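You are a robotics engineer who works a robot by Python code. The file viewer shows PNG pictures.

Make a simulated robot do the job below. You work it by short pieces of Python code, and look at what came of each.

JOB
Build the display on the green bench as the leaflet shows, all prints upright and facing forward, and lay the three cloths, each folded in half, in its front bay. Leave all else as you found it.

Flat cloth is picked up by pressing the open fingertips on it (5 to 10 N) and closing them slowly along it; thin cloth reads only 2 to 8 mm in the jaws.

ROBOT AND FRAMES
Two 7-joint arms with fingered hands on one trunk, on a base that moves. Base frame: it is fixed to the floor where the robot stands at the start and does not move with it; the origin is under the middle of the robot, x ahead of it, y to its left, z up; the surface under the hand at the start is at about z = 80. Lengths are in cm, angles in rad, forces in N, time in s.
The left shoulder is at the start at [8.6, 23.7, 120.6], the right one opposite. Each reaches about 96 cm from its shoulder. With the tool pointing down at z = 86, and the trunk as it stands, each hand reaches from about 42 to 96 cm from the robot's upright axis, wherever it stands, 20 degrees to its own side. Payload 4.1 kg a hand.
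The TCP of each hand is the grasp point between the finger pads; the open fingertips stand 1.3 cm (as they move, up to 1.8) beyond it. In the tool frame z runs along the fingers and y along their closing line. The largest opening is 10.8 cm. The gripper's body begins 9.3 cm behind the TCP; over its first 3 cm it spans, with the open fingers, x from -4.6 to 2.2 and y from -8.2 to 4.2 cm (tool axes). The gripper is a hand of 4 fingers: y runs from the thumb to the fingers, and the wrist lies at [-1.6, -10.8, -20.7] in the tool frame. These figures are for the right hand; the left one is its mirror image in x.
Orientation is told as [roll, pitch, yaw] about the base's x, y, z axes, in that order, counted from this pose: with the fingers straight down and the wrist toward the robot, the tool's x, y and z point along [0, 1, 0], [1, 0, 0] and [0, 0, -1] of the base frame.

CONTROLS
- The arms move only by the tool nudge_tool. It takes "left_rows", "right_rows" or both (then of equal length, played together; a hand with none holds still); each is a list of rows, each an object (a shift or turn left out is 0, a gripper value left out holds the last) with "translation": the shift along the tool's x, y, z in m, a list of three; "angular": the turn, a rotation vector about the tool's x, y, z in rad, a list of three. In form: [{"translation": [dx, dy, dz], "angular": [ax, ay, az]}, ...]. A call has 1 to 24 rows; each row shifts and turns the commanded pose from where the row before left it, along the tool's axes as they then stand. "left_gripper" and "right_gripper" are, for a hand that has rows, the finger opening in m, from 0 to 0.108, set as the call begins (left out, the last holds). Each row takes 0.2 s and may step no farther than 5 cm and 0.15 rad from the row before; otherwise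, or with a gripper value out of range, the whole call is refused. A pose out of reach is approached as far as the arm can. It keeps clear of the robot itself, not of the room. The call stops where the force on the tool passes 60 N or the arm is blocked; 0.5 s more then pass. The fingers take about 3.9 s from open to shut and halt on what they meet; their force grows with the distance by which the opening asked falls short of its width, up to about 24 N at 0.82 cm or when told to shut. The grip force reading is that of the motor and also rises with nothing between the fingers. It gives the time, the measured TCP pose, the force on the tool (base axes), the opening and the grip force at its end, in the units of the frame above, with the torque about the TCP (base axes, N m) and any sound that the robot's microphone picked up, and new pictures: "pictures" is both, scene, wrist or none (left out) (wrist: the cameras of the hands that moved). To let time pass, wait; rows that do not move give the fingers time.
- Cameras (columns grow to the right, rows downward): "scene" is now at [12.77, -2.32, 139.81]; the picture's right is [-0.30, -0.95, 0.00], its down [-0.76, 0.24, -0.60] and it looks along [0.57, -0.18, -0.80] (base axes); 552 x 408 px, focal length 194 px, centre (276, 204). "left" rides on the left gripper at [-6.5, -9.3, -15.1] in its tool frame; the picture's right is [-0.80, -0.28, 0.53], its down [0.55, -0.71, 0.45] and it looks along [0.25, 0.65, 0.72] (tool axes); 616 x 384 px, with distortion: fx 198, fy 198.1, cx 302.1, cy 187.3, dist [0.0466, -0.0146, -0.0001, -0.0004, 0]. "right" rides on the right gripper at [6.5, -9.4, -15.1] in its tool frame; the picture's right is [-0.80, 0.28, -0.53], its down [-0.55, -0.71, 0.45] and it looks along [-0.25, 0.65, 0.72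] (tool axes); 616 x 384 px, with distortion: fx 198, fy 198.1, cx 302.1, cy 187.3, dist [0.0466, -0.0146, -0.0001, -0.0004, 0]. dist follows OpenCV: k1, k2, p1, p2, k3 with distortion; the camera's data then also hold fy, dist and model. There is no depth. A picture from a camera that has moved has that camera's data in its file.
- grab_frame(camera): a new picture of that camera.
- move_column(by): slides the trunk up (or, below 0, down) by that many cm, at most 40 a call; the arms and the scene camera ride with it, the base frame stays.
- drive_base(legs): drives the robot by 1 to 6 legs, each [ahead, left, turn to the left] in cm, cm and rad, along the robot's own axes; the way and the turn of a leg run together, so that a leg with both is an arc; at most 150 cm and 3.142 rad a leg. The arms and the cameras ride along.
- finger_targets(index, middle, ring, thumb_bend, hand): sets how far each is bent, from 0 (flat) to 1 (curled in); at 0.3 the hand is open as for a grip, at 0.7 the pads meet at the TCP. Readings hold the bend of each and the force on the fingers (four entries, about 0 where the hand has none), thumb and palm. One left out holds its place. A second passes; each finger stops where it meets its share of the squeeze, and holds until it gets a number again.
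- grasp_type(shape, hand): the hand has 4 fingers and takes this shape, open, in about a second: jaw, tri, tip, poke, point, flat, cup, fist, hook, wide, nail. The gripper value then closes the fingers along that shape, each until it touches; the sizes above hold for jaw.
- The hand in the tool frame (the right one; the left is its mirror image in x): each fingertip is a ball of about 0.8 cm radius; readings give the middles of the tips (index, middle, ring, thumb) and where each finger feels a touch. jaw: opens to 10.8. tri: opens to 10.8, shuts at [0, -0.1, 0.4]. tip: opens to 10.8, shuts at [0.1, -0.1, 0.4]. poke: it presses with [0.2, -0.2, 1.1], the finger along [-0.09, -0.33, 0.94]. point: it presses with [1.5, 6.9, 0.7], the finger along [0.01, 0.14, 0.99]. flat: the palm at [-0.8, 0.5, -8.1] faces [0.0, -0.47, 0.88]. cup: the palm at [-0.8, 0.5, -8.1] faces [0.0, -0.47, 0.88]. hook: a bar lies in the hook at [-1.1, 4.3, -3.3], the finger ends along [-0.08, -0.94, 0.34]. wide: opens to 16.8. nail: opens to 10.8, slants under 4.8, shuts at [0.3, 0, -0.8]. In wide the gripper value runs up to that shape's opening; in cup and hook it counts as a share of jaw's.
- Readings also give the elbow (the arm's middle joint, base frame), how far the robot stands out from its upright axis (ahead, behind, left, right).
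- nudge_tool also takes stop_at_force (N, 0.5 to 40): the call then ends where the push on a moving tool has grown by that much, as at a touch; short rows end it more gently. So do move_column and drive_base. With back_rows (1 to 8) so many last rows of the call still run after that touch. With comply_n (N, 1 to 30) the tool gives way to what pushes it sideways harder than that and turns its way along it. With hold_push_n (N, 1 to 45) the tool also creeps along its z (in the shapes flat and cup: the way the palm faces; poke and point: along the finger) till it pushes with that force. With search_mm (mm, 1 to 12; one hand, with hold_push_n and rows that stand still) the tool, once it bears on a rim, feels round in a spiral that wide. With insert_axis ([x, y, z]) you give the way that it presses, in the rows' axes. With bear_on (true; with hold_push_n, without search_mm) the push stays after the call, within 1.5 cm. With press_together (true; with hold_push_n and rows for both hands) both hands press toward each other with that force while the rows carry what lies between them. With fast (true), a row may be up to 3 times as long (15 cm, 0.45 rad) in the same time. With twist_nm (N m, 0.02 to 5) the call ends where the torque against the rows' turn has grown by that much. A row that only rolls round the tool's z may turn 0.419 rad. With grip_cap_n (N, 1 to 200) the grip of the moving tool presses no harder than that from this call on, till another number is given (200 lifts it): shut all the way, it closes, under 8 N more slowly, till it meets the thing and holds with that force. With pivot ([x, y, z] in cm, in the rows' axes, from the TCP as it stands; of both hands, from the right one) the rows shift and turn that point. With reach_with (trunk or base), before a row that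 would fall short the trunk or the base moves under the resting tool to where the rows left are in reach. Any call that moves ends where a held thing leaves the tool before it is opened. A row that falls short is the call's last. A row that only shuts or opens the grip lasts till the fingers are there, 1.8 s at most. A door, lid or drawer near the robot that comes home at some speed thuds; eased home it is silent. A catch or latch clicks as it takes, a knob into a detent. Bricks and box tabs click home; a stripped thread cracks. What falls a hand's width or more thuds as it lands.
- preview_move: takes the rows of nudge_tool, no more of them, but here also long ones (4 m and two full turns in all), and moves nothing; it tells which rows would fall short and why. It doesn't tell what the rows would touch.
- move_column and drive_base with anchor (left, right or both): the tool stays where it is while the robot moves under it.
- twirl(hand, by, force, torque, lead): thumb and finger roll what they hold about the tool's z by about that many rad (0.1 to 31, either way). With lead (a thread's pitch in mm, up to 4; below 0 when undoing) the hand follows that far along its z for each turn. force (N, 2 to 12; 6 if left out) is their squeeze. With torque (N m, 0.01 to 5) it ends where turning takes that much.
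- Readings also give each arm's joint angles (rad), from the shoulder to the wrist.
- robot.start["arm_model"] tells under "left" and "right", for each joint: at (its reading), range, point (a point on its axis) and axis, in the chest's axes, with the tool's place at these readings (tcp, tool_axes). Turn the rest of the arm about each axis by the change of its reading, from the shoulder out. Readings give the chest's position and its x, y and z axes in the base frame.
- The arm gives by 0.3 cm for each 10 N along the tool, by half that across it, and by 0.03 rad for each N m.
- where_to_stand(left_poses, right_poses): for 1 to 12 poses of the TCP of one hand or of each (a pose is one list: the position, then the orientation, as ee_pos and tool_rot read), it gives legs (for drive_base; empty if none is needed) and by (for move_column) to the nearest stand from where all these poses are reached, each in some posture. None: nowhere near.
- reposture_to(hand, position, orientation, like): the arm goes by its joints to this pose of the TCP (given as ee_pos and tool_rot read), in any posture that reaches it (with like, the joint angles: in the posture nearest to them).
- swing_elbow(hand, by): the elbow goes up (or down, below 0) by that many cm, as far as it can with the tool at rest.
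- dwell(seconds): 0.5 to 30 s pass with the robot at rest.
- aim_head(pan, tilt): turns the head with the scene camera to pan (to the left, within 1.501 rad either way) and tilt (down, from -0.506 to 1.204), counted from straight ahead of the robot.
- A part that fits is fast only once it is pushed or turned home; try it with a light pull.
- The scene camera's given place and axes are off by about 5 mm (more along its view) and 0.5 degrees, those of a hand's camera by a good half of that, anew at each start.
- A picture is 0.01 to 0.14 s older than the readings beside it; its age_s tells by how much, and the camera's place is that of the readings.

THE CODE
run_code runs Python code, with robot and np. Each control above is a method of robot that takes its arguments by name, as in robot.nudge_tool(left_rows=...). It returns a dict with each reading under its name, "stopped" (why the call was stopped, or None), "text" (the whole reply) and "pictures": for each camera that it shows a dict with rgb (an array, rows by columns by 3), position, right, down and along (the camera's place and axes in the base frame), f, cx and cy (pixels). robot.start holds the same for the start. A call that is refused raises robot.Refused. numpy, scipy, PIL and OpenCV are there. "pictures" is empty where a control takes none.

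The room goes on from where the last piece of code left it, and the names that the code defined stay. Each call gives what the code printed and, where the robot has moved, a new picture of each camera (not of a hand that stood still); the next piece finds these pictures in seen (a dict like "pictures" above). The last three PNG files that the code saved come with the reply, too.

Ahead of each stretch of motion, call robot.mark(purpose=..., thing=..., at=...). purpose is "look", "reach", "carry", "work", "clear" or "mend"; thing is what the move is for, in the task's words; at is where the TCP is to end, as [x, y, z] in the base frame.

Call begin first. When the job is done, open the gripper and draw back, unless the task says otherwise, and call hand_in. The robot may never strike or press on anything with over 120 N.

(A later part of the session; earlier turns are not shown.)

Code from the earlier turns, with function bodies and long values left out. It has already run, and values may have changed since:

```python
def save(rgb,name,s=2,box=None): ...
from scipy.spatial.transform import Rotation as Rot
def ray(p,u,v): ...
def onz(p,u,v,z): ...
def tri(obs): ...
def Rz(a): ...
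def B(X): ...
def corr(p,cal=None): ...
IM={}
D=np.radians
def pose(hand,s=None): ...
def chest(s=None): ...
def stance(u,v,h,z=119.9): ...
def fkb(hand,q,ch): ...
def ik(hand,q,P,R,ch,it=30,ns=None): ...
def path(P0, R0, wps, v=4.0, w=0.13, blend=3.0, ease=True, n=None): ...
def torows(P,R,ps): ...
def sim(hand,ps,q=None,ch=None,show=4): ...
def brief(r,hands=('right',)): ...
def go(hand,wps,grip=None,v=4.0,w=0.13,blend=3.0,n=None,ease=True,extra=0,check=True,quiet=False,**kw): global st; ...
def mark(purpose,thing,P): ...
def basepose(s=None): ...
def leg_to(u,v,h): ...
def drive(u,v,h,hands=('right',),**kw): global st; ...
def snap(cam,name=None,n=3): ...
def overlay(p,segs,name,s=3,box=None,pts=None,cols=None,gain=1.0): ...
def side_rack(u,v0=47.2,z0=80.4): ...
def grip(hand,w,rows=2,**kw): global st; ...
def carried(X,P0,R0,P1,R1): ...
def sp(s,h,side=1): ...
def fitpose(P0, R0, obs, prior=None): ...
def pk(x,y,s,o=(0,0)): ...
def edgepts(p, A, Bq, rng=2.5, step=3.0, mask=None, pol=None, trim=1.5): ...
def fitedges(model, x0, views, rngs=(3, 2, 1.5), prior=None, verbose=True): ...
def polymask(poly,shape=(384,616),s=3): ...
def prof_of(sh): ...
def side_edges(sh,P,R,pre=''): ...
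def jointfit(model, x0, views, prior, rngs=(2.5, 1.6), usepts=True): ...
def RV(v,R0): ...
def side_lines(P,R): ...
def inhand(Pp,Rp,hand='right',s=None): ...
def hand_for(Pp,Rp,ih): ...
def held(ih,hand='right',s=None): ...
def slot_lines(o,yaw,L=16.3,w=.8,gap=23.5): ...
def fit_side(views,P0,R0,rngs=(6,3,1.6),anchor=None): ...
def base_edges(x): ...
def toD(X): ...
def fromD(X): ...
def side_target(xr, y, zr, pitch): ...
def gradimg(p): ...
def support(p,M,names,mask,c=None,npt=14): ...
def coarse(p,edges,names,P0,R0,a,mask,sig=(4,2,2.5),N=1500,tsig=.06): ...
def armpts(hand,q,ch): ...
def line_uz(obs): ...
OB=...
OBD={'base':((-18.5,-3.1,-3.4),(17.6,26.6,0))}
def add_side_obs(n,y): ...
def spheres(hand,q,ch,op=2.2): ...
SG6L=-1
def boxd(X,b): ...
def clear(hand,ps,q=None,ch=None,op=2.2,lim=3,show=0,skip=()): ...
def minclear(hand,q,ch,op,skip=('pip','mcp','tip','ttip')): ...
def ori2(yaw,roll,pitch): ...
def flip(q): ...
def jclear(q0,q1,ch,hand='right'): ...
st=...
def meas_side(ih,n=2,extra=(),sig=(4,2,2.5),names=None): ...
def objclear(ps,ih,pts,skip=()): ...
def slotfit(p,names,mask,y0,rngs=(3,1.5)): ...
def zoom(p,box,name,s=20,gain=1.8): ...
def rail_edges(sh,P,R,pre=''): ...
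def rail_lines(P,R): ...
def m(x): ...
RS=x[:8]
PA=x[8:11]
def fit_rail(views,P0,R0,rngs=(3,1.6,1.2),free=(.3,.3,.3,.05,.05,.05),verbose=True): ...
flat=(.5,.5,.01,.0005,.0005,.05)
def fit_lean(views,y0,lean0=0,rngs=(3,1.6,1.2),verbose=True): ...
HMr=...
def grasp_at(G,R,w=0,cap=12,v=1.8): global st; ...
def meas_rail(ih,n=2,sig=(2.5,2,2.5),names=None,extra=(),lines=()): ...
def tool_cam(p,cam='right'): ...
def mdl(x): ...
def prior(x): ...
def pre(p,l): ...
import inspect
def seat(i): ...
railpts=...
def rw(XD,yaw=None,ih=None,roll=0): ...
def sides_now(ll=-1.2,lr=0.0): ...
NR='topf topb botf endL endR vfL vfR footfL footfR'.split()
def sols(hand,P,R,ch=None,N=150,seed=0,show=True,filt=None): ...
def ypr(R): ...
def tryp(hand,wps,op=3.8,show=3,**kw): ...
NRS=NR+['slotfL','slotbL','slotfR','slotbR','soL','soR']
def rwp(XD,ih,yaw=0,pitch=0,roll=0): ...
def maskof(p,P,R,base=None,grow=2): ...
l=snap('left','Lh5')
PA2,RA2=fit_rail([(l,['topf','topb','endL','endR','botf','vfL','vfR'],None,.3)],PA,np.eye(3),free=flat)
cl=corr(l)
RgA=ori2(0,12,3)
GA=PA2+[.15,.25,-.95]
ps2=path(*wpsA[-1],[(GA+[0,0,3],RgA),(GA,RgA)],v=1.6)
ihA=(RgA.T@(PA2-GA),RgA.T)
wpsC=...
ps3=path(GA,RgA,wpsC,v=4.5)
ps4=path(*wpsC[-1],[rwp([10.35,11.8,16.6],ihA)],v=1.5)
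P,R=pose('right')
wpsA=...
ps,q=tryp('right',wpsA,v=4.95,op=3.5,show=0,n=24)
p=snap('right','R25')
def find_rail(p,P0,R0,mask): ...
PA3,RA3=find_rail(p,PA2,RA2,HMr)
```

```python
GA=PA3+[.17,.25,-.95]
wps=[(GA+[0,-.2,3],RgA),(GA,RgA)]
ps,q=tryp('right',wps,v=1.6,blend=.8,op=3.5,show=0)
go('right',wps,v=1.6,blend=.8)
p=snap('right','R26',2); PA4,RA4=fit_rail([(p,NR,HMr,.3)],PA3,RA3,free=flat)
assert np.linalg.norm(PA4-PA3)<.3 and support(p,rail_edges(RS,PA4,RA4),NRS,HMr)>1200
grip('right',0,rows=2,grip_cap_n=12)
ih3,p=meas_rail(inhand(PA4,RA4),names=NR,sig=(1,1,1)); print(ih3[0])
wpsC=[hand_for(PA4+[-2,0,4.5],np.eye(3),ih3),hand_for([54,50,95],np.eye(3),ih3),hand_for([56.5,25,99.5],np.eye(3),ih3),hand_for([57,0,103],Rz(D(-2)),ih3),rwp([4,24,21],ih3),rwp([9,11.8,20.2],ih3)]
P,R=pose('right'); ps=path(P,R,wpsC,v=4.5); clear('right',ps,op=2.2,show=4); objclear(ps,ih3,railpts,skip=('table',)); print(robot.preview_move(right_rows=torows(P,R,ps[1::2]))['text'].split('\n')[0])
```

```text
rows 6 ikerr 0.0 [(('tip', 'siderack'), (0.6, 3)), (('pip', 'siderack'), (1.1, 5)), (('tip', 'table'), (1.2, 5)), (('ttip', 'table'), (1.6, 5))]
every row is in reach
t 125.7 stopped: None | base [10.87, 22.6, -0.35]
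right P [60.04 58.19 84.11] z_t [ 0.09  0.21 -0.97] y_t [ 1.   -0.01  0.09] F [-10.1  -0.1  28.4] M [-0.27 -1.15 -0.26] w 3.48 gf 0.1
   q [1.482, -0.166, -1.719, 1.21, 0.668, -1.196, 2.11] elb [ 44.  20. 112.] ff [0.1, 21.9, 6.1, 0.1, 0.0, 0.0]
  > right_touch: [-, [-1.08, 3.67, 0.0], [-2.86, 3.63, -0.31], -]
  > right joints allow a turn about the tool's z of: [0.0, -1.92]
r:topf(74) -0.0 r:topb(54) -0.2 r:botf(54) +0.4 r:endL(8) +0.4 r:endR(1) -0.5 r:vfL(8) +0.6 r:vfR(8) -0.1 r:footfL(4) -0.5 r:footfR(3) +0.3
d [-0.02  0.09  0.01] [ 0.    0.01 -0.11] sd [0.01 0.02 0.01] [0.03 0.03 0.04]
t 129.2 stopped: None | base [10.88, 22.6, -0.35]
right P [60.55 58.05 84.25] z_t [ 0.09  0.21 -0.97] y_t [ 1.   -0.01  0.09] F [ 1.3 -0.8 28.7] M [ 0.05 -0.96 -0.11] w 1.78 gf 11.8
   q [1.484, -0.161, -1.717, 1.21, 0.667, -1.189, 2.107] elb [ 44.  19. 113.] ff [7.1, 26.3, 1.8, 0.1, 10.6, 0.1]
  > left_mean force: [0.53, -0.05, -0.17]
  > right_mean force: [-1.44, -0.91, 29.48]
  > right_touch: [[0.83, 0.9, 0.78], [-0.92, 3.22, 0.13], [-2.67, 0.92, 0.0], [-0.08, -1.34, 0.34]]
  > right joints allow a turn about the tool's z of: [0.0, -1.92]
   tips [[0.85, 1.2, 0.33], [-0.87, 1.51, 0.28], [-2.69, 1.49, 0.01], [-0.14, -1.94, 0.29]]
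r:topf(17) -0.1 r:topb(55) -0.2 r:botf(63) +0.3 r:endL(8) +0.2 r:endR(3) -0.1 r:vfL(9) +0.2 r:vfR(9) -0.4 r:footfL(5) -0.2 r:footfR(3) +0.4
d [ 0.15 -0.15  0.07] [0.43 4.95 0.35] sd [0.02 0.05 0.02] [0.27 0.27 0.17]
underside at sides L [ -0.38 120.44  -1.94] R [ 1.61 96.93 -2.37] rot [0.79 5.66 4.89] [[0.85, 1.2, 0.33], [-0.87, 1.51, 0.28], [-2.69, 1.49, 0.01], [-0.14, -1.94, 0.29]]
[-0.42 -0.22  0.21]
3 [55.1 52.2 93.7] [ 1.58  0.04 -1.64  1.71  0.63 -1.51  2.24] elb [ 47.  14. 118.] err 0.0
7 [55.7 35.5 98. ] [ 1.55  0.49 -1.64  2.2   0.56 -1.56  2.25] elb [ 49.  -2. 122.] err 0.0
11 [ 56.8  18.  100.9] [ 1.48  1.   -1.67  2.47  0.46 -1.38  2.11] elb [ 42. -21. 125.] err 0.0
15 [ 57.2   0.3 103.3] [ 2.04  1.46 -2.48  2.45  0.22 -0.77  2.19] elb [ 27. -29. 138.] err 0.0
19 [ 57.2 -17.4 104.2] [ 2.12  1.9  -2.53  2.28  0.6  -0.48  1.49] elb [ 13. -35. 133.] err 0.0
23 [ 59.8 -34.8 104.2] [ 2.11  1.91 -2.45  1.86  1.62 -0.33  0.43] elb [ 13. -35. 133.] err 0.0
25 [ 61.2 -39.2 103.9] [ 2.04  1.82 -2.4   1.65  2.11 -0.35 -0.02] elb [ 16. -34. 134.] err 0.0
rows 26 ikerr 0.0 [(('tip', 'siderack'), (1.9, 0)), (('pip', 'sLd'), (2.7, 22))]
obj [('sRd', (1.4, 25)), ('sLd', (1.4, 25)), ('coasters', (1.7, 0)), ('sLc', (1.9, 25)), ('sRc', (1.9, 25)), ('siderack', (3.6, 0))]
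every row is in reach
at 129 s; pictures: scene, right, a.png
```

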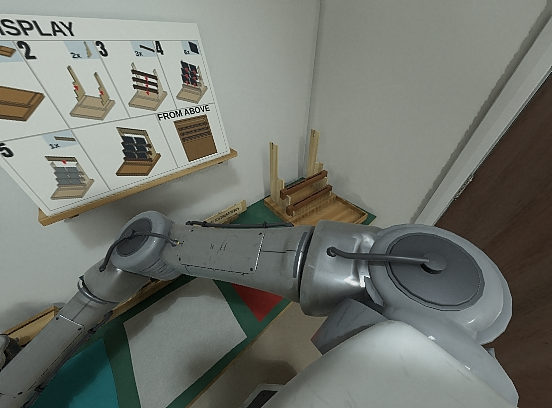

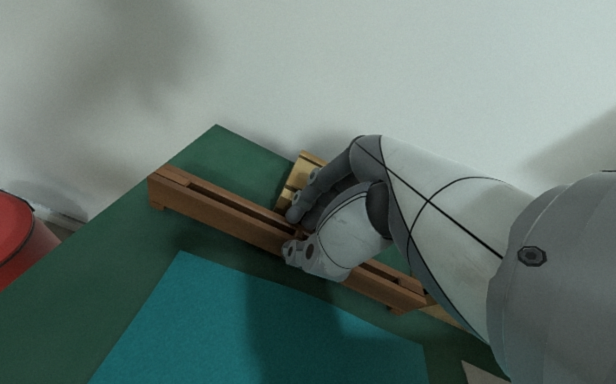

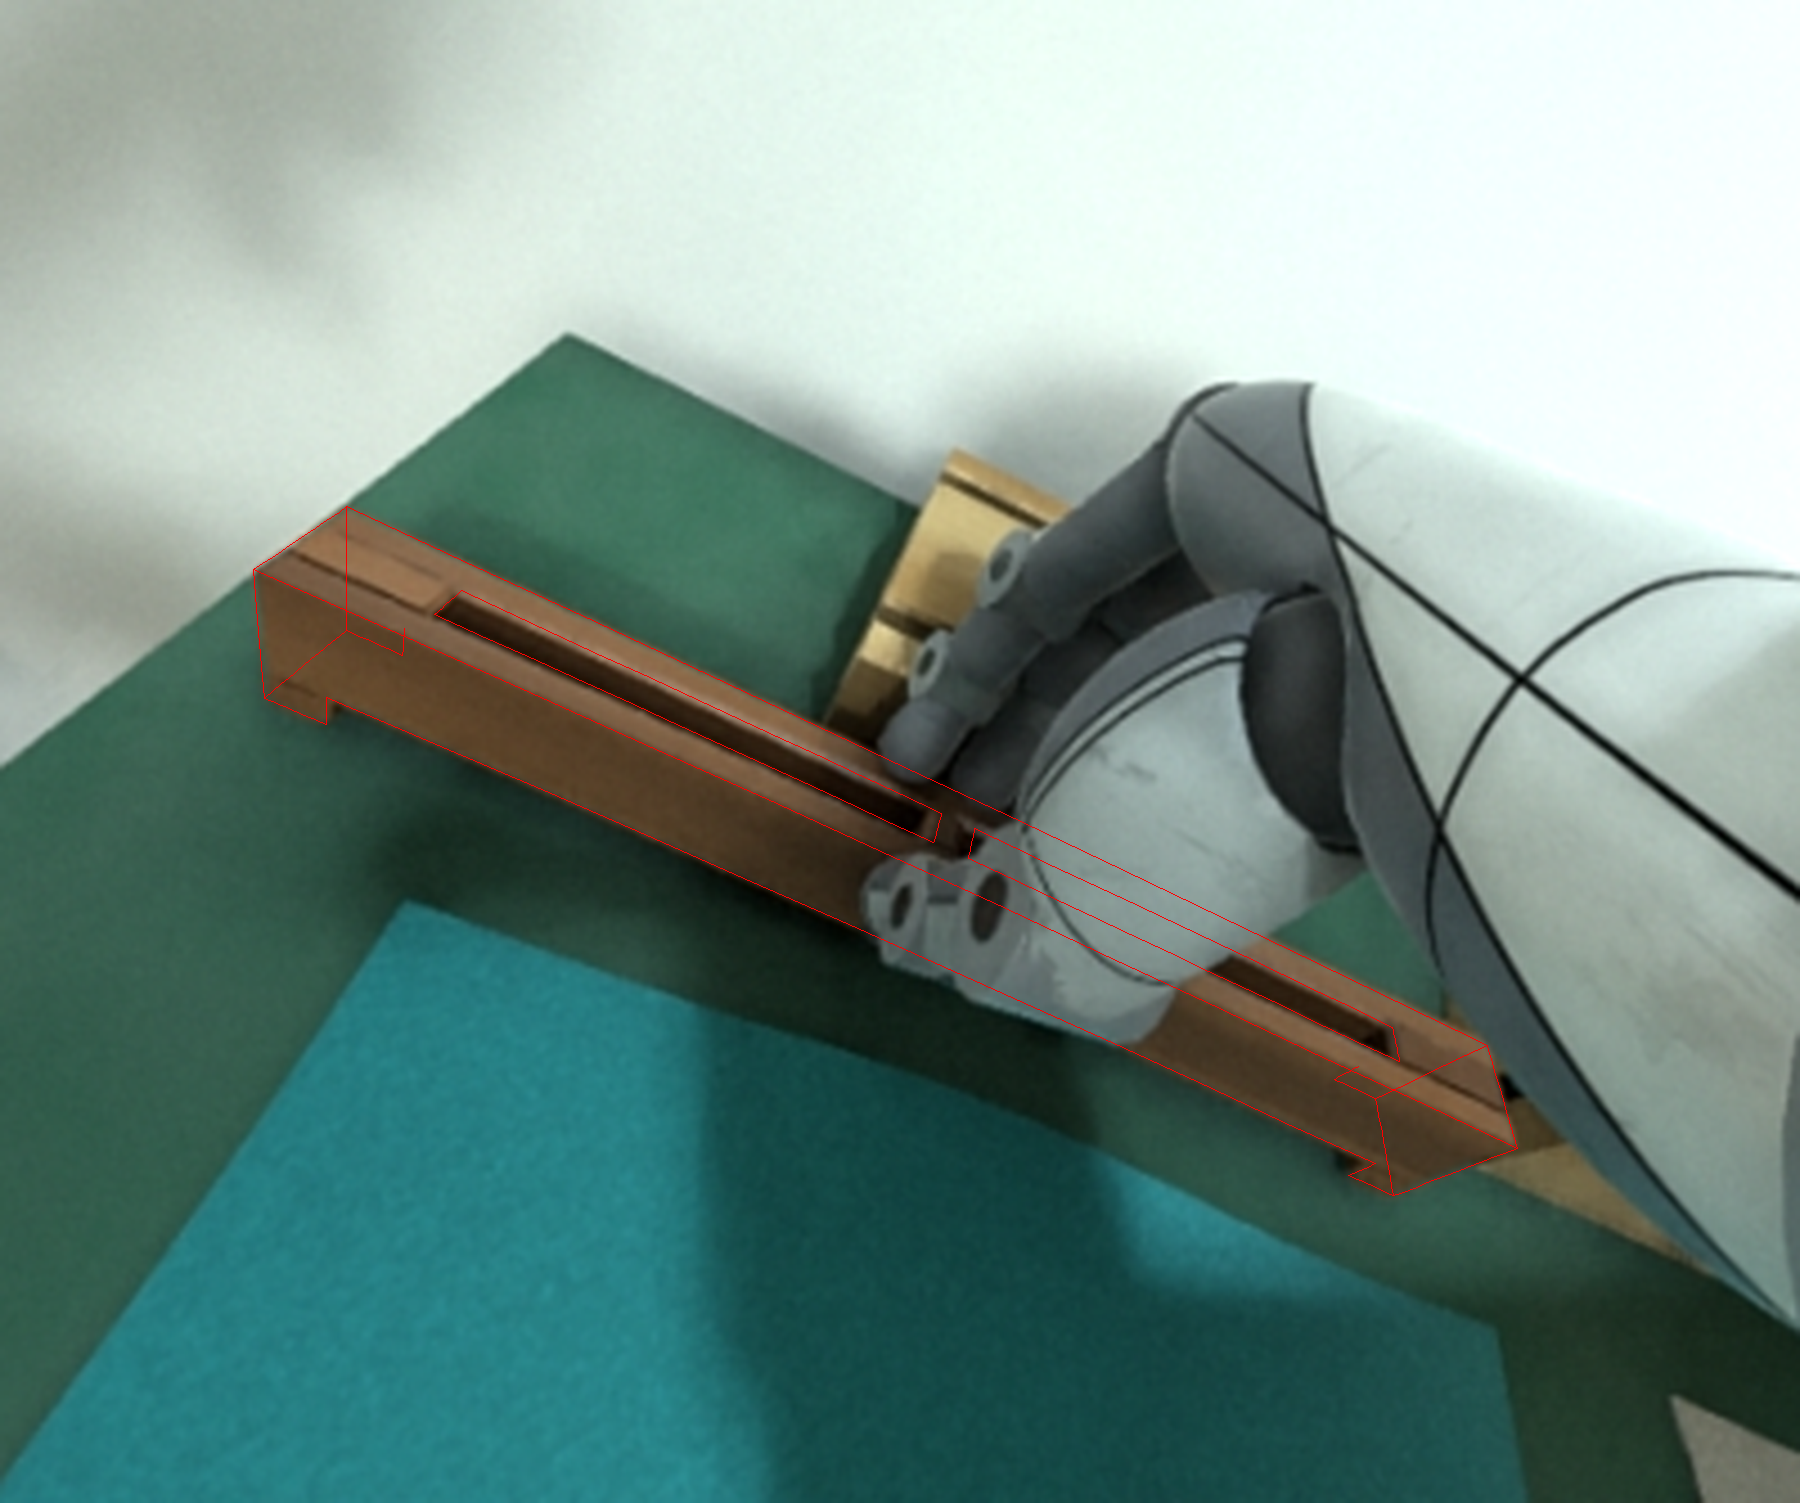

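```python
print(st['text'][:900])
c25=corr(IM['R25']); cl=corr(IM['Lh5'])
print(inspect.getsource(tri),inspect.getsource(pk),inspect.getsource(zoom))
zoom(IM['R25'],(255,145,335,235),'a.png',12,1.5); zoom(IM['Lh5'],(350,80,450,165),'b.png',12,1.5)
IM['R27']=p; zoom(p,(270,125,390,290),'c.png',8,1.8)
```

```text
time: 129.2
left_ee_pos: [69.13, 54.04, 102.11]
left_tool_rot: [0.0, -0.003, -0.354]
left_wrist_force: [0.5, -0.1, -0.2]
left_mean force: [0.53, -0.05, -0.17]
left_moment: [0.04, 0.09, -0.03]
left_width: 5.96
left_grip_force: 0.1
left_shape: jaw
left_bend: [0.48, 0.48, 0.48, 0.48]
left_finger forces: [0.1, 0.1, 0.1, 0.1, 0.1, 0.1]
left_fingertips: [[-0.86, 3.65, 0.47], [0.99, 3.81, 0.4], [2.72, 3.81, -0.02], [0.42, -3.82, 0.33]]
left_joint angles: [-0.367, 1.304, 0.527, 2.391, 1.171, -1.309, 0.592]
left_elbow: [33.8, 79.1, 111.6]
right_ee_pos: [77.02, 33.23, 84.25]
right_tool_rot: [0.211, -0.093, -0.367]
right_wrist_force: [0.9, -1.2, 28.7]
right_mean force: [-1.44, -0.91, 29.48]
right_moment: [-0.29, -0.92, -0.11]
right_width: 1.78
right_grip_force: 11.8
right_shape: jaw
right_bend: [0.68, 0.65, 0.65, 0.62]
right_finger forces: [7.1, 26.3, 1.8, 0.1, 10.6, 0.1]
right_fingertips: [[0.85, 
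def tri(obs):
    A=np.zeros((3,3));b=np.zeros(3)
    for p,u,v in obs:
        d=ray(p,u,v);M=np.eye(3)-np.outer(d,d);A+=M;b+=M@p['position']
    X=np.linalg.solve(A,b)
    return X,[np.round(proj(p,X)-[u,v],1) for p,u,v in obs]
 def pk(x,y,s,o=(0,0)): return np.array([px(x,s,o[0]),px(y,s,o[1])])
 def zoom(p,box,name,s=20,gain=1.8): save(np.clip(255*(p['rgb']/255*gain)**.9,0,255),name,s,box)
at 129 s; pictures: a.png, b.png, c.png
```

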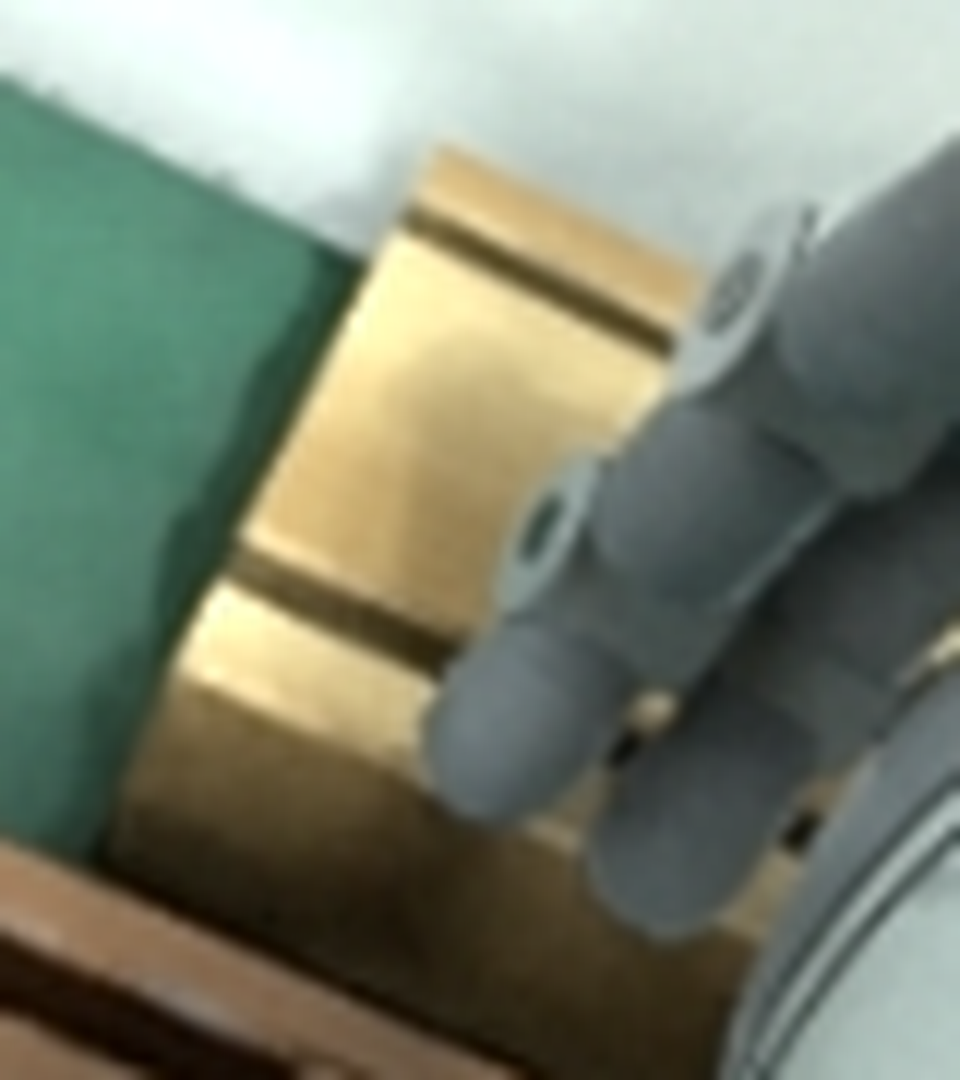

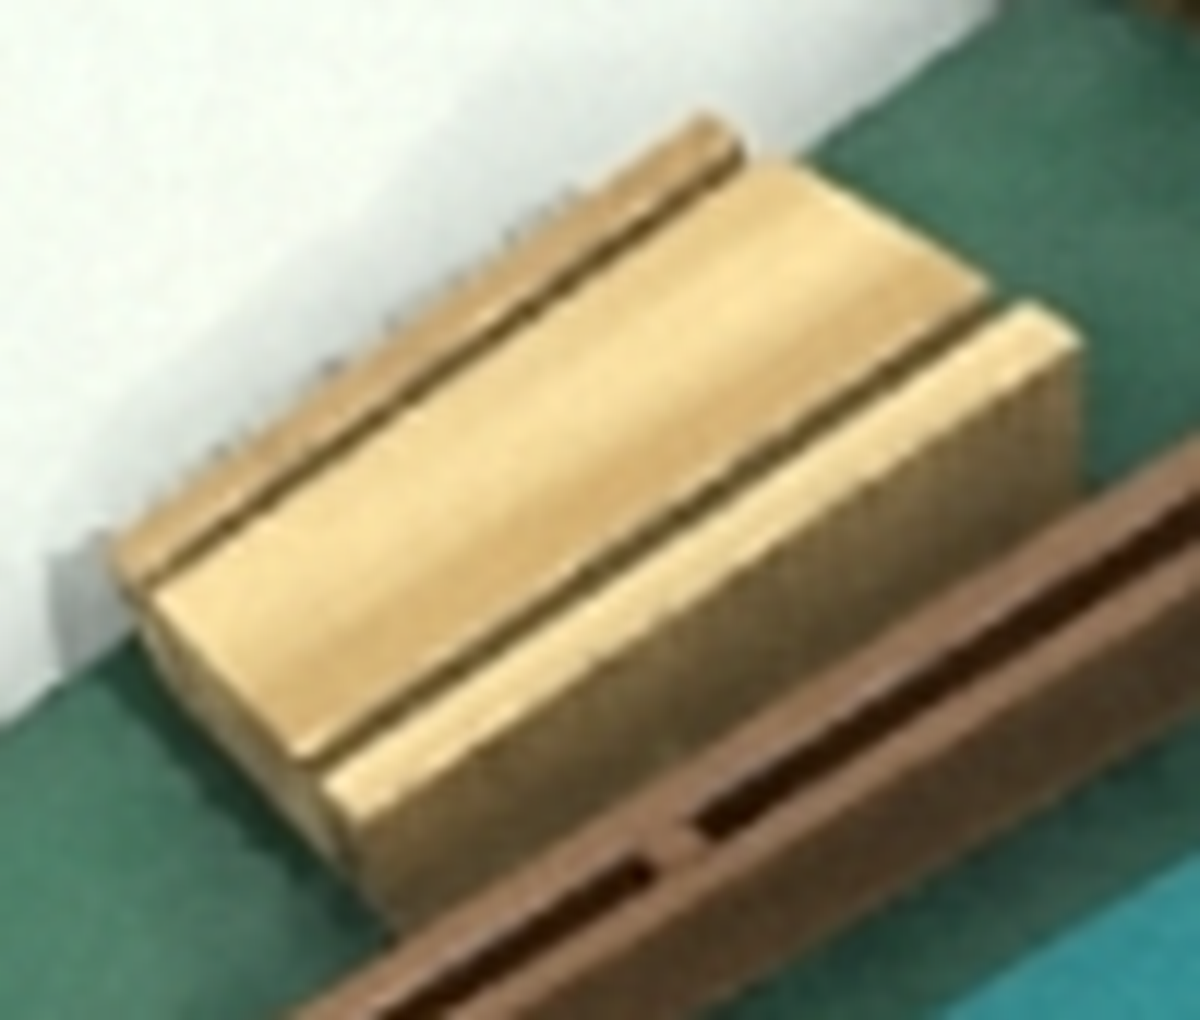

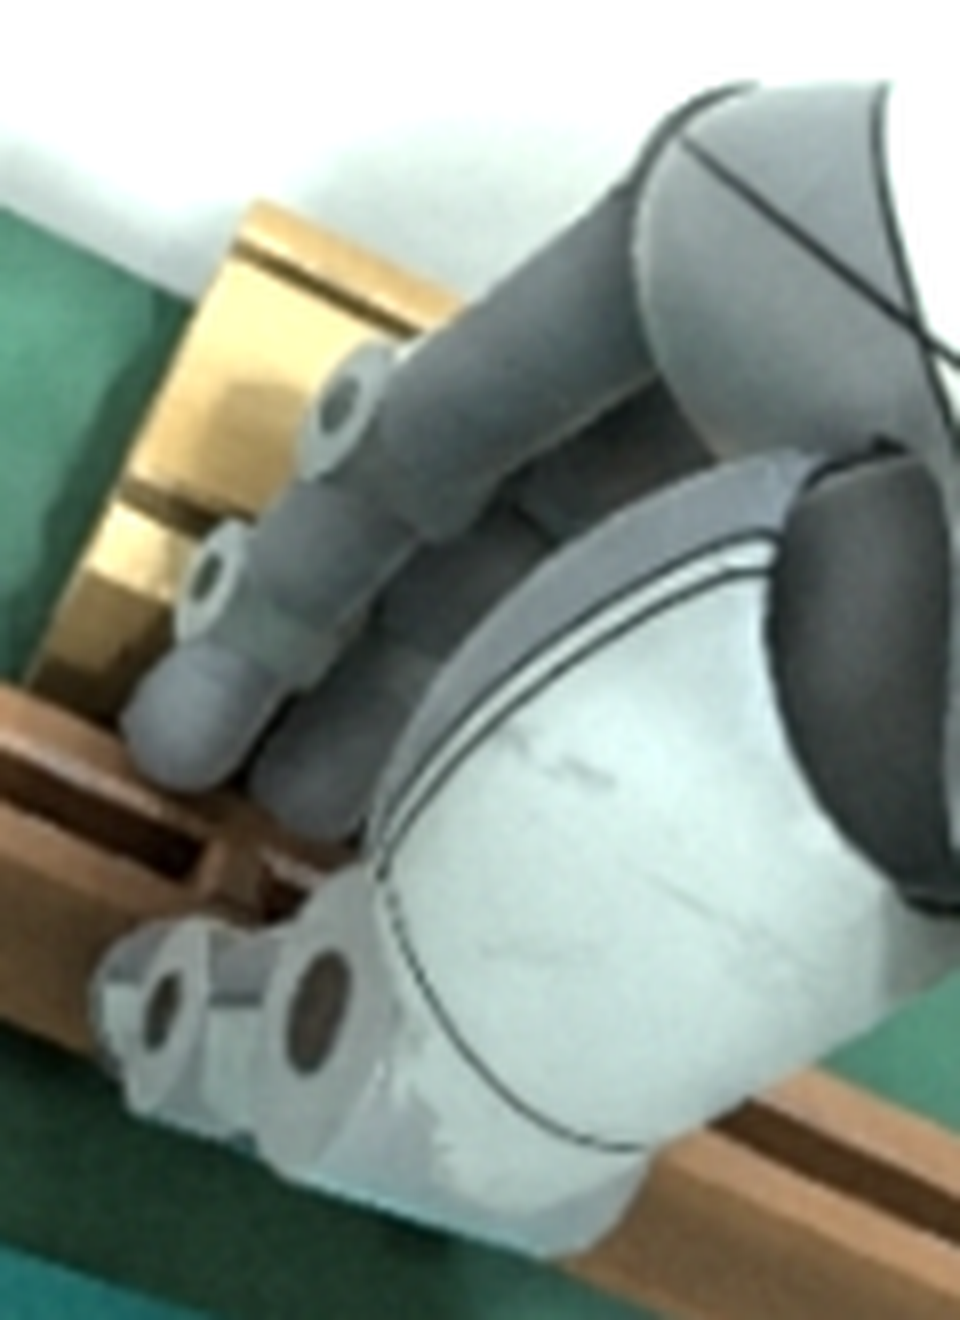

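```python
for a,b in (((172,672),(352,818)),((440,140),(110,553))):
    X,e=tri([(c25,*pk(*a,12,(255,145))),(cl,*pk(*b,12,(350,80)))]); print(B(X),e)
    zt=X[2]
print(B(onz(cl,*pk(1083,343,12,(350,80)),zt)))
def toolpt(img,uv,xt,Pp,Rp):
    c=corr(img); o=Rp.T@(B(c['position'])-Pp); d=Rp.T@B(ray(c,*uv)); return o+d*(xt-o[0])/d[0]
P,R=pose('right')
for xt in (1.6,1.8):
    print('shut1.8',[toolpt(IM['R27'],pk(*a,8,(270,125)),xt,P,R) for a in ((207,580),(340,410))])
    print('open3.4',[toolpt(IM['R27'],pk(*a,12,(255,145)),xt,P,R) for a in ((543,530),(735,292))])
print('thumb',[toolpt(IM['R27'],pk(*a,8,(270,125)),.9,P,R) for a in ((163,1012),(318,1015))])
print('tip check',toolpt(IM['R27'],pk(190,725,8,(270,125)),.85,P,R), 'touch bench',P+R@[-0.92,3.22,0.13])
```

```text
[63.5  61.06 84.23] [array([ 0.1, -0.8]), array([0.4, 0.3])]
[72.08 61.06 84.54] [array([-0.2,  0.2]), array([-0. , -0.2])]
[63.16 49.21 84.54]
shut1.8 [array([1.6 , 3.08, 0.13]), array([ 1.6 ,  4.62, -2.15])]
open3.4 [array([ 1.6 ,  4.09, -0.15]), array([ 1.6 ,  5.44, -2.44])]
shut1.8 [array([ 1.8 ,  2.6 , -0.47]), array([ 1.8 ,  4.08, -2.66])]
open3.4 [array([ 1.8 ,  3.57, -0.74]), array([ 1.8 ,  4.86, -2.94])]
thumb [array([ 0.9 , -2.89, -1.49]), array([ 0.9 , -3.63, -4.46])]
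tip check [0.85 1.58 0.84] touch bench [63.78 57.15 84.23]
at 129 s; pictures: none, as the robot has not moved
```

```python
OB['siderack']=((63.35,48.9,80),(72.2,61.2,84.35))
def spheres(hand,q,ch,op=2.2):
    P,T,pts,ax=fkb(hand,q,ch); m=1 if hand=='right' else -1; S=[]
    a6=ax[5]*(1 if hand=='right' else SG6L)
    for t in (-6.5,-3,0.3): S.append(('wrist',pts[5]+t*a6,5.1))
    for t in np.linspace(0,1,5): S.append(('fore',pts[4]*(1-t)+(pts[5]-7*a6)*t,4.4))
    S.append(('elbow',pts[3],7.5)); S.append(('upper',(pts[3]+pts[2])/2,6.5))
    return S+handsph(hand,P,T,op)
def handsph(hand,P,T,op):
    m=1 if hand=='right' else -1; f=lambda x,y,z:P+T@[m*x,y,z]; yt=.75+op/2
    S=[('hand',f(-1.4,-6.8,-15.5),4.2),('cam',f(6.8,-9.8,-15.6),2.3),('thumb',f(0,-4.5-op*.1,-8),2.3),('thumb',f(0,-3.3-op*.25,-4.4),1.3),('tIP',f(0,-1.85-op*.46,-1.5),.95),('ttip',f(-.1,-.85-op/2,.3),.8)]
    for x,dz in ((.9,0),(-1,0),(-2.85,-.35)):
        tip=np.array([x,yt,.38+dz]); dip=np.array([x,yt+1.55-.115*op,-.3-.13*op+dz]); pip=np.array([x*1.08,3.55+op*.39,-2.55-.11*op+dz]); mcp=np.array([x*1.15,2.9,-8.3])
        S+=[('hand',f(x*1.15,-1.5,-11.5),2.2),('mcp',f(*mcp),1.4),('prox',f(*(mcp+pip)/2),1.05),('pip',f(*pip),1.0),('mid',f(*(pip+dip)/2),.85),('dip',f(*dip),.85),('tip',f(*tip),.8)]
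    return S
def tcp_of(img):
    Rc=np.array([B(img[k]) for k in ('right','down','along')]).T; Rct=np.array([[-0.80,0.28,-0.53],[-0.55,-0.71,0.45],[-0.25,0.65,0.72]]).T
    return Rc,B(img['position'])
P,R=pose('right'); Rc0,c0_=tcp_of(IM['R27']); off=R.T@(c0_-P); Rrel=Rc0.T@R
def tcp_img(img):
    Rc,c_=tcp_of(img); R_=Rc@Rrel; return c_-R_@off,R_
for k in ('R25','R26','R27'): a,b=tcp_img(IM[k]); print(k,a,ypr(b))
for rl in (8,10,12):
    Rm=ori2(0,rl,21); tipm=np.array([62.17,57.05,83.4]); Gm=tipm-Rm@[-.95,2.85,.4]
    wps=[(Gm+[0,0,2.6],Rm),(Gm,Rm)]
    print(rl,Gm); ps,q=tryp('right',[(P+[-.3,0,1.2],R)]+wps,op=4.2,v=1.5,blend=.5,show=100)
    clear('right',[(Gm,Rm)],q=q,op=4.2); print([(n,X.round(2)) for n,X,r_ in handsph('right',Gm,Rm,4.2) if 'tip' in n])
```

```text
R25 [59.21 57.17 87.84] [-0.5  2.9 11.9]
R26 [60.04 58.18 84.1 ] [-0.6  5.3 11.9]
R27 [60.55 58.05 84.25] [-0.6  5.3 12.1]
8 [59.37 58.08 82.89]
6 [59.4 58.1 82.9] [ 1.47 -0.28 -1.88  1.15  0.49 -1.36  2.27] elb [ 41.  23. 111.] err 0.0
rows 7 ikerr 0.0 [(('tip', 'siderack'), (-0.8, 0)), (('dip', 'siderack'), (0.0, 6)), (('ttip', 'table'), (0.8, 6)), (('mid', 'siderack'), (1.0, 6)), (('pip', 'siderack'), (2.0, 6)), (('tIP', 'table'), (2.0, 6)), (('tip', 'table'), (2.6, 6))]
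right hand would fall short: row 4, 5 (row 4: the arm would meet the robot's body; short by 0.2 cm and 0.052 rad; the last pose is in reach with the trunk moved by -5.0 cm; with reach_with the robot looks for a place from which the rows are in reach)
rows 1 ikerr 0.0 [(('dip', 'siderack'), (0.0, 0)), (('tip', 'siderack'), (0.4, 0)), (('ttip', 'table'), (0.8, 0)), (('mid', 'siderack'), (1.0, 0)), (('tIP', 'table'), (2.0, 0)), (('pip', 'siderack'), (2.0, 0)), (('tip', 'table'), (2.6, 0))]
[('ttip', array([56.72, 58.17, 81.55])), ('tip', array([62.16, 58.88, 83.68])), ('tip', array([62.16, 57.  , 83.41])), ('tip', array([62.04, 55.12, 83.48]))]
10 [59.37 58.1  82.93]
6 [59.4 58.1 82.9] [ 1.46 -0.26 -1.88  1.16  0.47 -1.35  2.3 ] elb [ 42.  22. 111.] err 0.0
rows 7 ikerr 0.0 [(('tip', 'siderack'), (-0.8, 0)), (('dip', 'siderack'), (-0.0, 6)), (('ttip', 'table'), (0.8, 6)), (('mid', 'siderack'), (1.0, 6)), (('pip', 'siderack'), (2.0, 6)), (('tIP', 'table'), (2.0, 6)), (('tip', 'table'), (2.6, 6))]
right hand would fall short: row 6 (row 6: the arm would meet the robot's body; short by 1.0 cm and 0.0 rad; the last pose is in reach with the trunk moved by -5.0 cm; with reach_with the robot looks for a place from which the rows are in reach)
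rows 1 ikerr 0.0 [(('dip', 'siderack'), (-0.0, 0)), (('tip', 'siderack'), (0.4, 0)), (('ttip', 'table'), (0.8, 0)), (('mid', 'siderack'), (1.0, 0)), (('tIP', 'table'), (2.0, 0)), (('pip', 'siderack'), (2.0, 0)), (('tip', 'table'), (2.6, 0))]
[('ttip', array([56.72, 58.23, 81.59])), ('tip', array([62.16, 58.87, 83.74])), ('tip', array([62.16, 57.  , 83.41])), ('tip', array([62.04, 55.12, 83.41]))]
12 [59.37 58.11 82.96]
6 [59.4 58.1 83. ] [ 1.45 -0.25 -1.87  1.18  0.44 -1.35  2.33] elb [ 42.  22. 111.] err 0.0
rows 7 ikerr 0.0 [(('tip', 'siderack'), (-0.8, 0)), (('dip', 'siderack'), (-0.0, 6)), (('ttip', 'table'), (0.8, 6)), (('mid', 'siderack'), (0.9, 6)), (('pip', 'siderack'), (1.9, 6)), (('tIP', 'table'), (2.1, 6)), (('tip', 'table'), (2.5, 6))]
every row is in reach
rows 1 ikerr 0.0 [(('dip', 'siderack'), (-0.0, 0)), (('tip', 'siderack'), (0.4, 0)), (('ttip', 'table'), (0.8, 0)), (('mid', 'siderack'), (0.9, 0)), (('pip', 'siderack'), (1.9, 0)), (('tIP', 'table'), (2.1, 0)), (('tip', 'table'), (2.5, 0))]
[('ttip', array([56.72, 58.29, 81.63])), ('tip', array([62.16, 58.86, 83.8 ])), ('tip', array([62.16, 57.  , 83.41])), ('tip', array([62.04, 55.12, 83.34]))]
at 129 s; pictures: scene
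```

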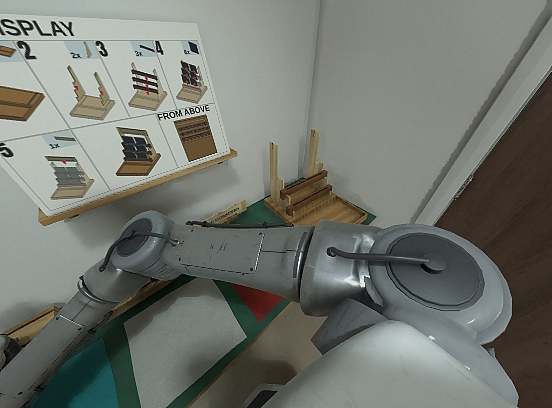

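```python
import re, ast
def _tips(hand,tr):
    t=robot.preview_move(**{hand+'_rows':[{'translation':list(tr)}]})['text']
    l_=[a for a in t.split('\n') if a.startswith(hand+' fingertips')][0]
    return B(np.array(ast.literal_eval(l_.split('):')[1].strip())))
def cmd(hand):
    T_=np.array(st[hand+'_fingertips']); a=_tips(hand,(0,0,0)); y=(_tips(hand,(0,1.5,0))-a).mean(0); z=(_tips(hand,(0,0,1.5))-a).mean(0)
    U_,_,V_=np.linalg.svd(np.c_[np.cross(y,z)/150,y,z]); R=U_@V_
    return (a-T_@R.T).mean(0),R
Pc,Rc_=cmd('right'); print(Pc,ypr(Rc_),pose('right')[0],ypr(pose('right')[1]))
print(cmd('left')[0],pose('left')[0])
```

```text
[60.24 58.13 82.79] [-0.5  3.1 12.3] [60.55 58.05 84.25] [-0.6  5.3 12.1]
[ 46.01  74.85 102.09] [ 45.89  74.79 102.11]
at 129 s; pictures: scene
```

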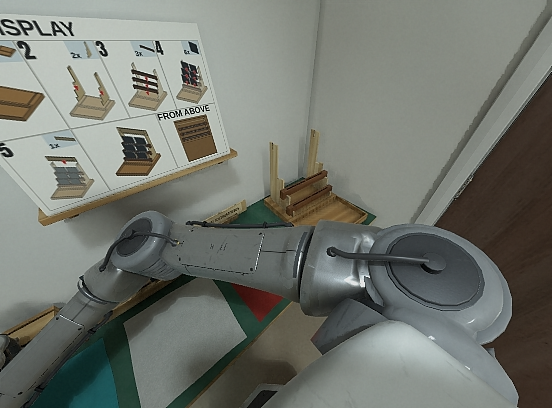

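```python
def go(hand,wps,grip=None,v=4.0,w=0.13,blend=3.0,n=None,ease=True,extra=0,check=True,quiet=False,**kw):
    global st
    P,R=cmd(hand); ps=path(P,R,wps,v,w,blend,ease,n)
    rows=torows(P,R,ps)+[{'translation':[0,0,0]}]*extra
    chunks=[rows[i:i+24] for i in range(0,len(rows),24)]
    if check:
        t=robot.preview_move(**{hand+'_rows':chunks[0]})['text']
        if not t.startswith('every row'): print('PREVIEW',t); raise RuntimeError('not in reach')
    for i,c in enumerate(chunks):
        a={hand+'_rows':c}; a.update(kw)
        if grip is not None and i==0: a[hand+'_gripper']=grip/100
        st=robot.nudge_tool(**a)
        if st['stopped']: break
    if not quiet: brief(st,(hand,))
    return st
Rm=ori2(0,12,21); Gm=np.array([62.12,57.05,83.45])-Rm@[-.95,2.85,.4]
mark('mend','third rail',Gm)
go('right',[(np.array([60.1,58.1,85.3]),ori2(0,12,5)),(Gm+[0,0,2.3],Rm)],grip=4.2,v=1.0,w=.08,blend=.4)
p=snap('right','R28'); PA5,RA5=find_rail(p,PA3,RA3,HMr); print(PA5,np.degrees(Rot.from_matrix(RA5).as_rotvec()),st['right_fingertips'])
rk=np.array([[63.4,49,84.3],[63.4,61.06,84.3],[72.1,61.06,84.3]])
overlay(p,rail_lines(PA5,RA5)+[rk],'a.png',4,(90,50,490,384),gain=1.3)
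```

```text
t 131.5 stopped: None | base [10.88, 22.6, -0.35]
right P [59.35 58.12 85.35] z_t [ 0.35  0.19 -0.92] y_t [ 0.94 -0.07  0.34] F [-2.   1.5  0.8] M [ 0.09 -0.09 -0.34] w 4.29 gf 0.0
   q [1.47, -0.211, -1.805, 1.265, 0.436, -1.408, 2.3] elb [ 43.  21. 112.] ff [0.0, 0.0, 0.0, 0.0, 0.0, 0.0]
  > right joints allow a turn about the tool's z of: [0.0, -2.443]
(np.float64(2088.658559508322), np.float64(1.1102230246251565e-16), np.float64(-2.220446049250313e-16))
r:topf(68) -0.2 r:topb(59) -0.3 r:botf(53) +0.5 r:endL(7) +0.1 r:endR(5) -0.2 r:vfL(10) +0.2 r:vfR(6) -0.2 r:footfL(5) -0.5 r:footfR(3) +0.6
d [0.   0.   0.01] [0.01 0.01 0.08] sd [0.01 0.01 0.01] [0.03 0.03 0.05]
[60.06 57.86 83.76] [0.01 0.02 0.01] [[0.79, 2.82, 0.39], [-1.0, 2.92, 0.39], [-2.77, 2.81, 0.0], [-0.19, -3.05, 0.32]]
at 131 s; pictures: scene, right, a.png
```

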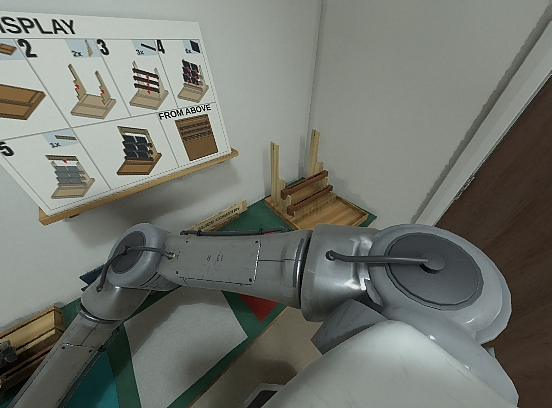

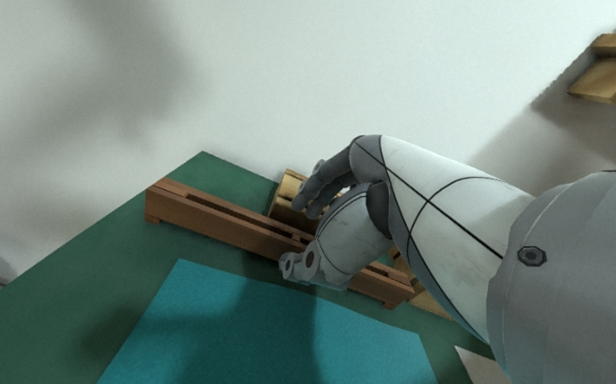

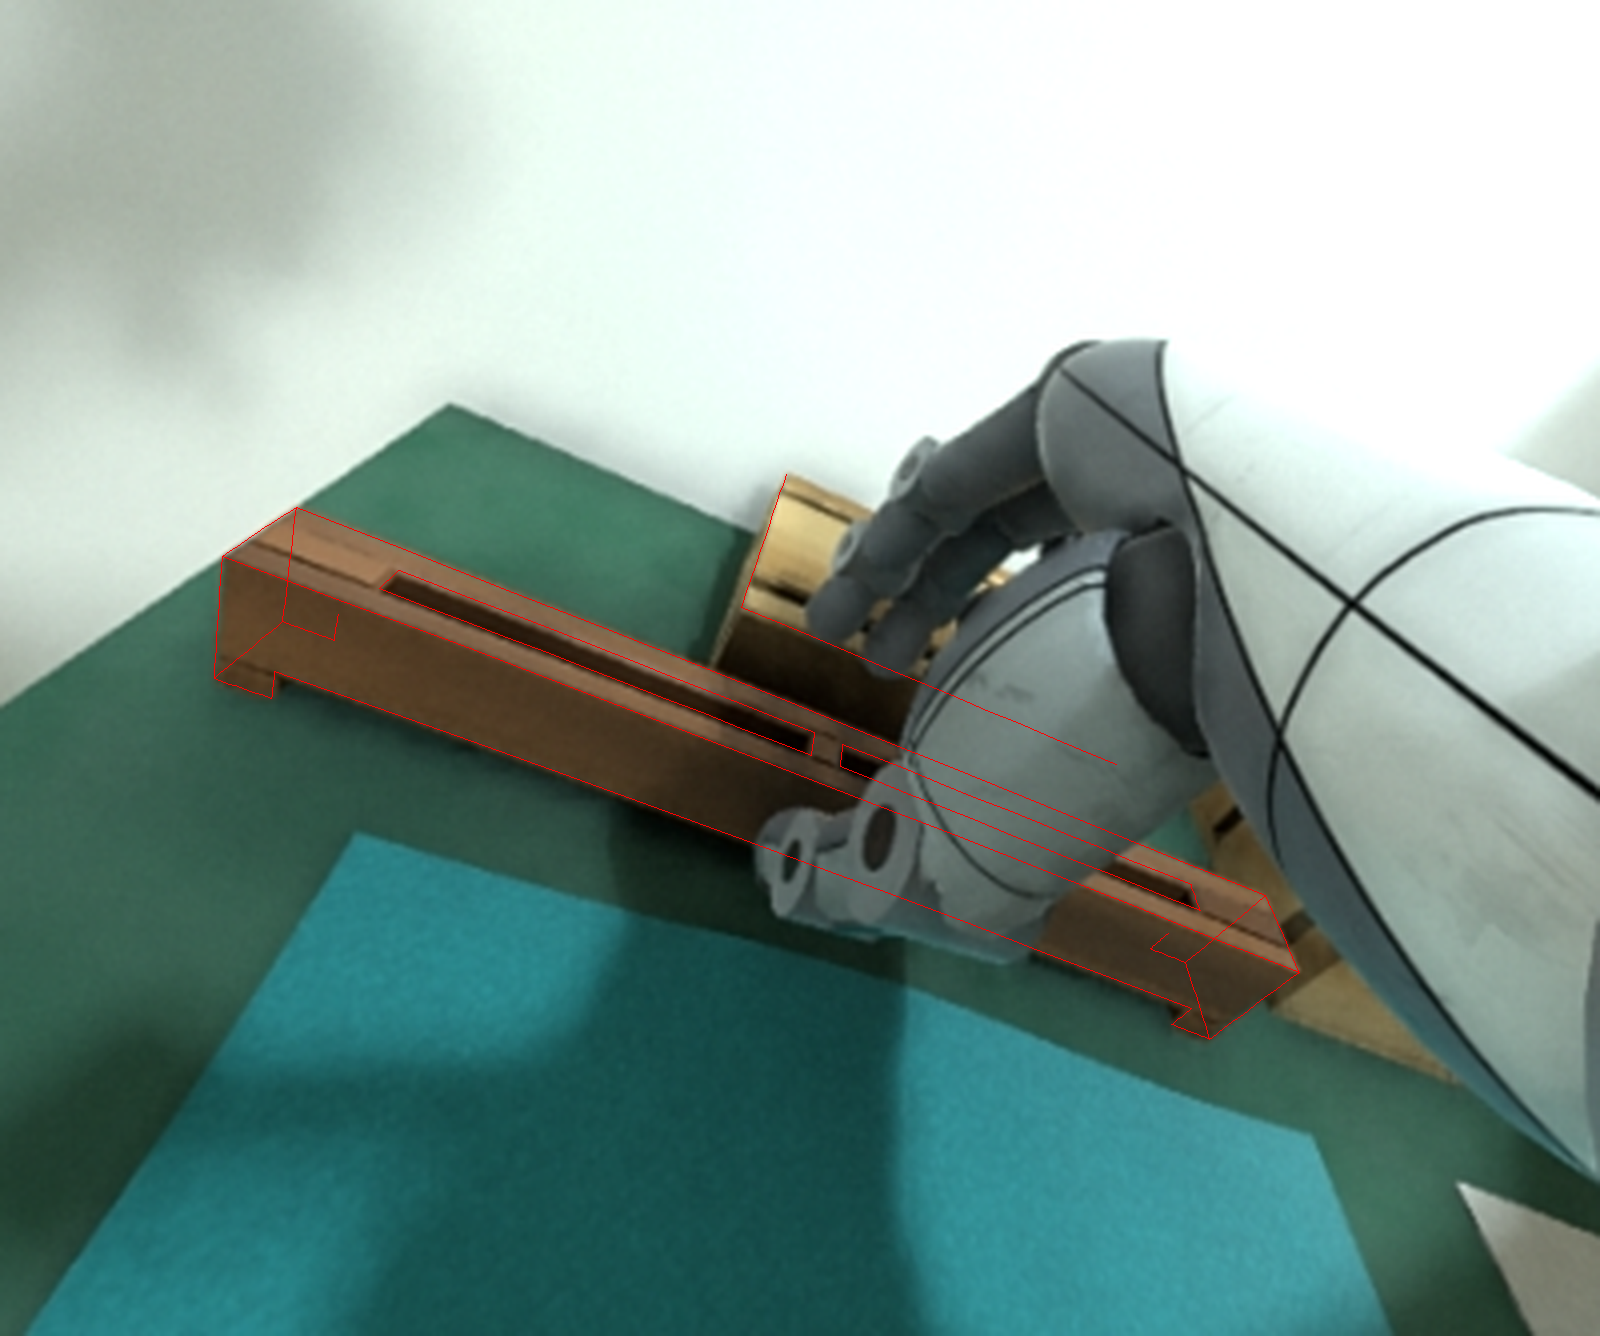

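```python
mark('reach','third rail',Gm+[-.25,0,-.3])
go('right',[(Gm,Rm),(Gm+[-.25,0,-.3],Rm)],v=.45,blend=0,stop_at_force=5)
p=snap('right','R29',2); save(p['rgb']*1.3,'a.png',3,(90,80,490,384))
```

```text
t 133.8 stopped: None | base [10.88, 22.6, -0.35]
right P [59.06 58.1  82.67] z_t [ 0.36  0.19 -0.91] y_t [ 0.93 -0.07  0.35] F [-0.8  1.1  1.5] M [ 0.17  0.05 -0.11] w 4.29 gf 0.0
   q [1.379, -0.239, -1.812, 1.197, 0.356, -1.398, 2.279] elb [ 42.  21. 108.] ff [0.1, 0.0, 0.1, 0.0, 0.0, 0.1]
  > right joints allow a turn about the tool's z of: [0.0, -2.443]
at 134 s; pictures: scene, right, a.png
```

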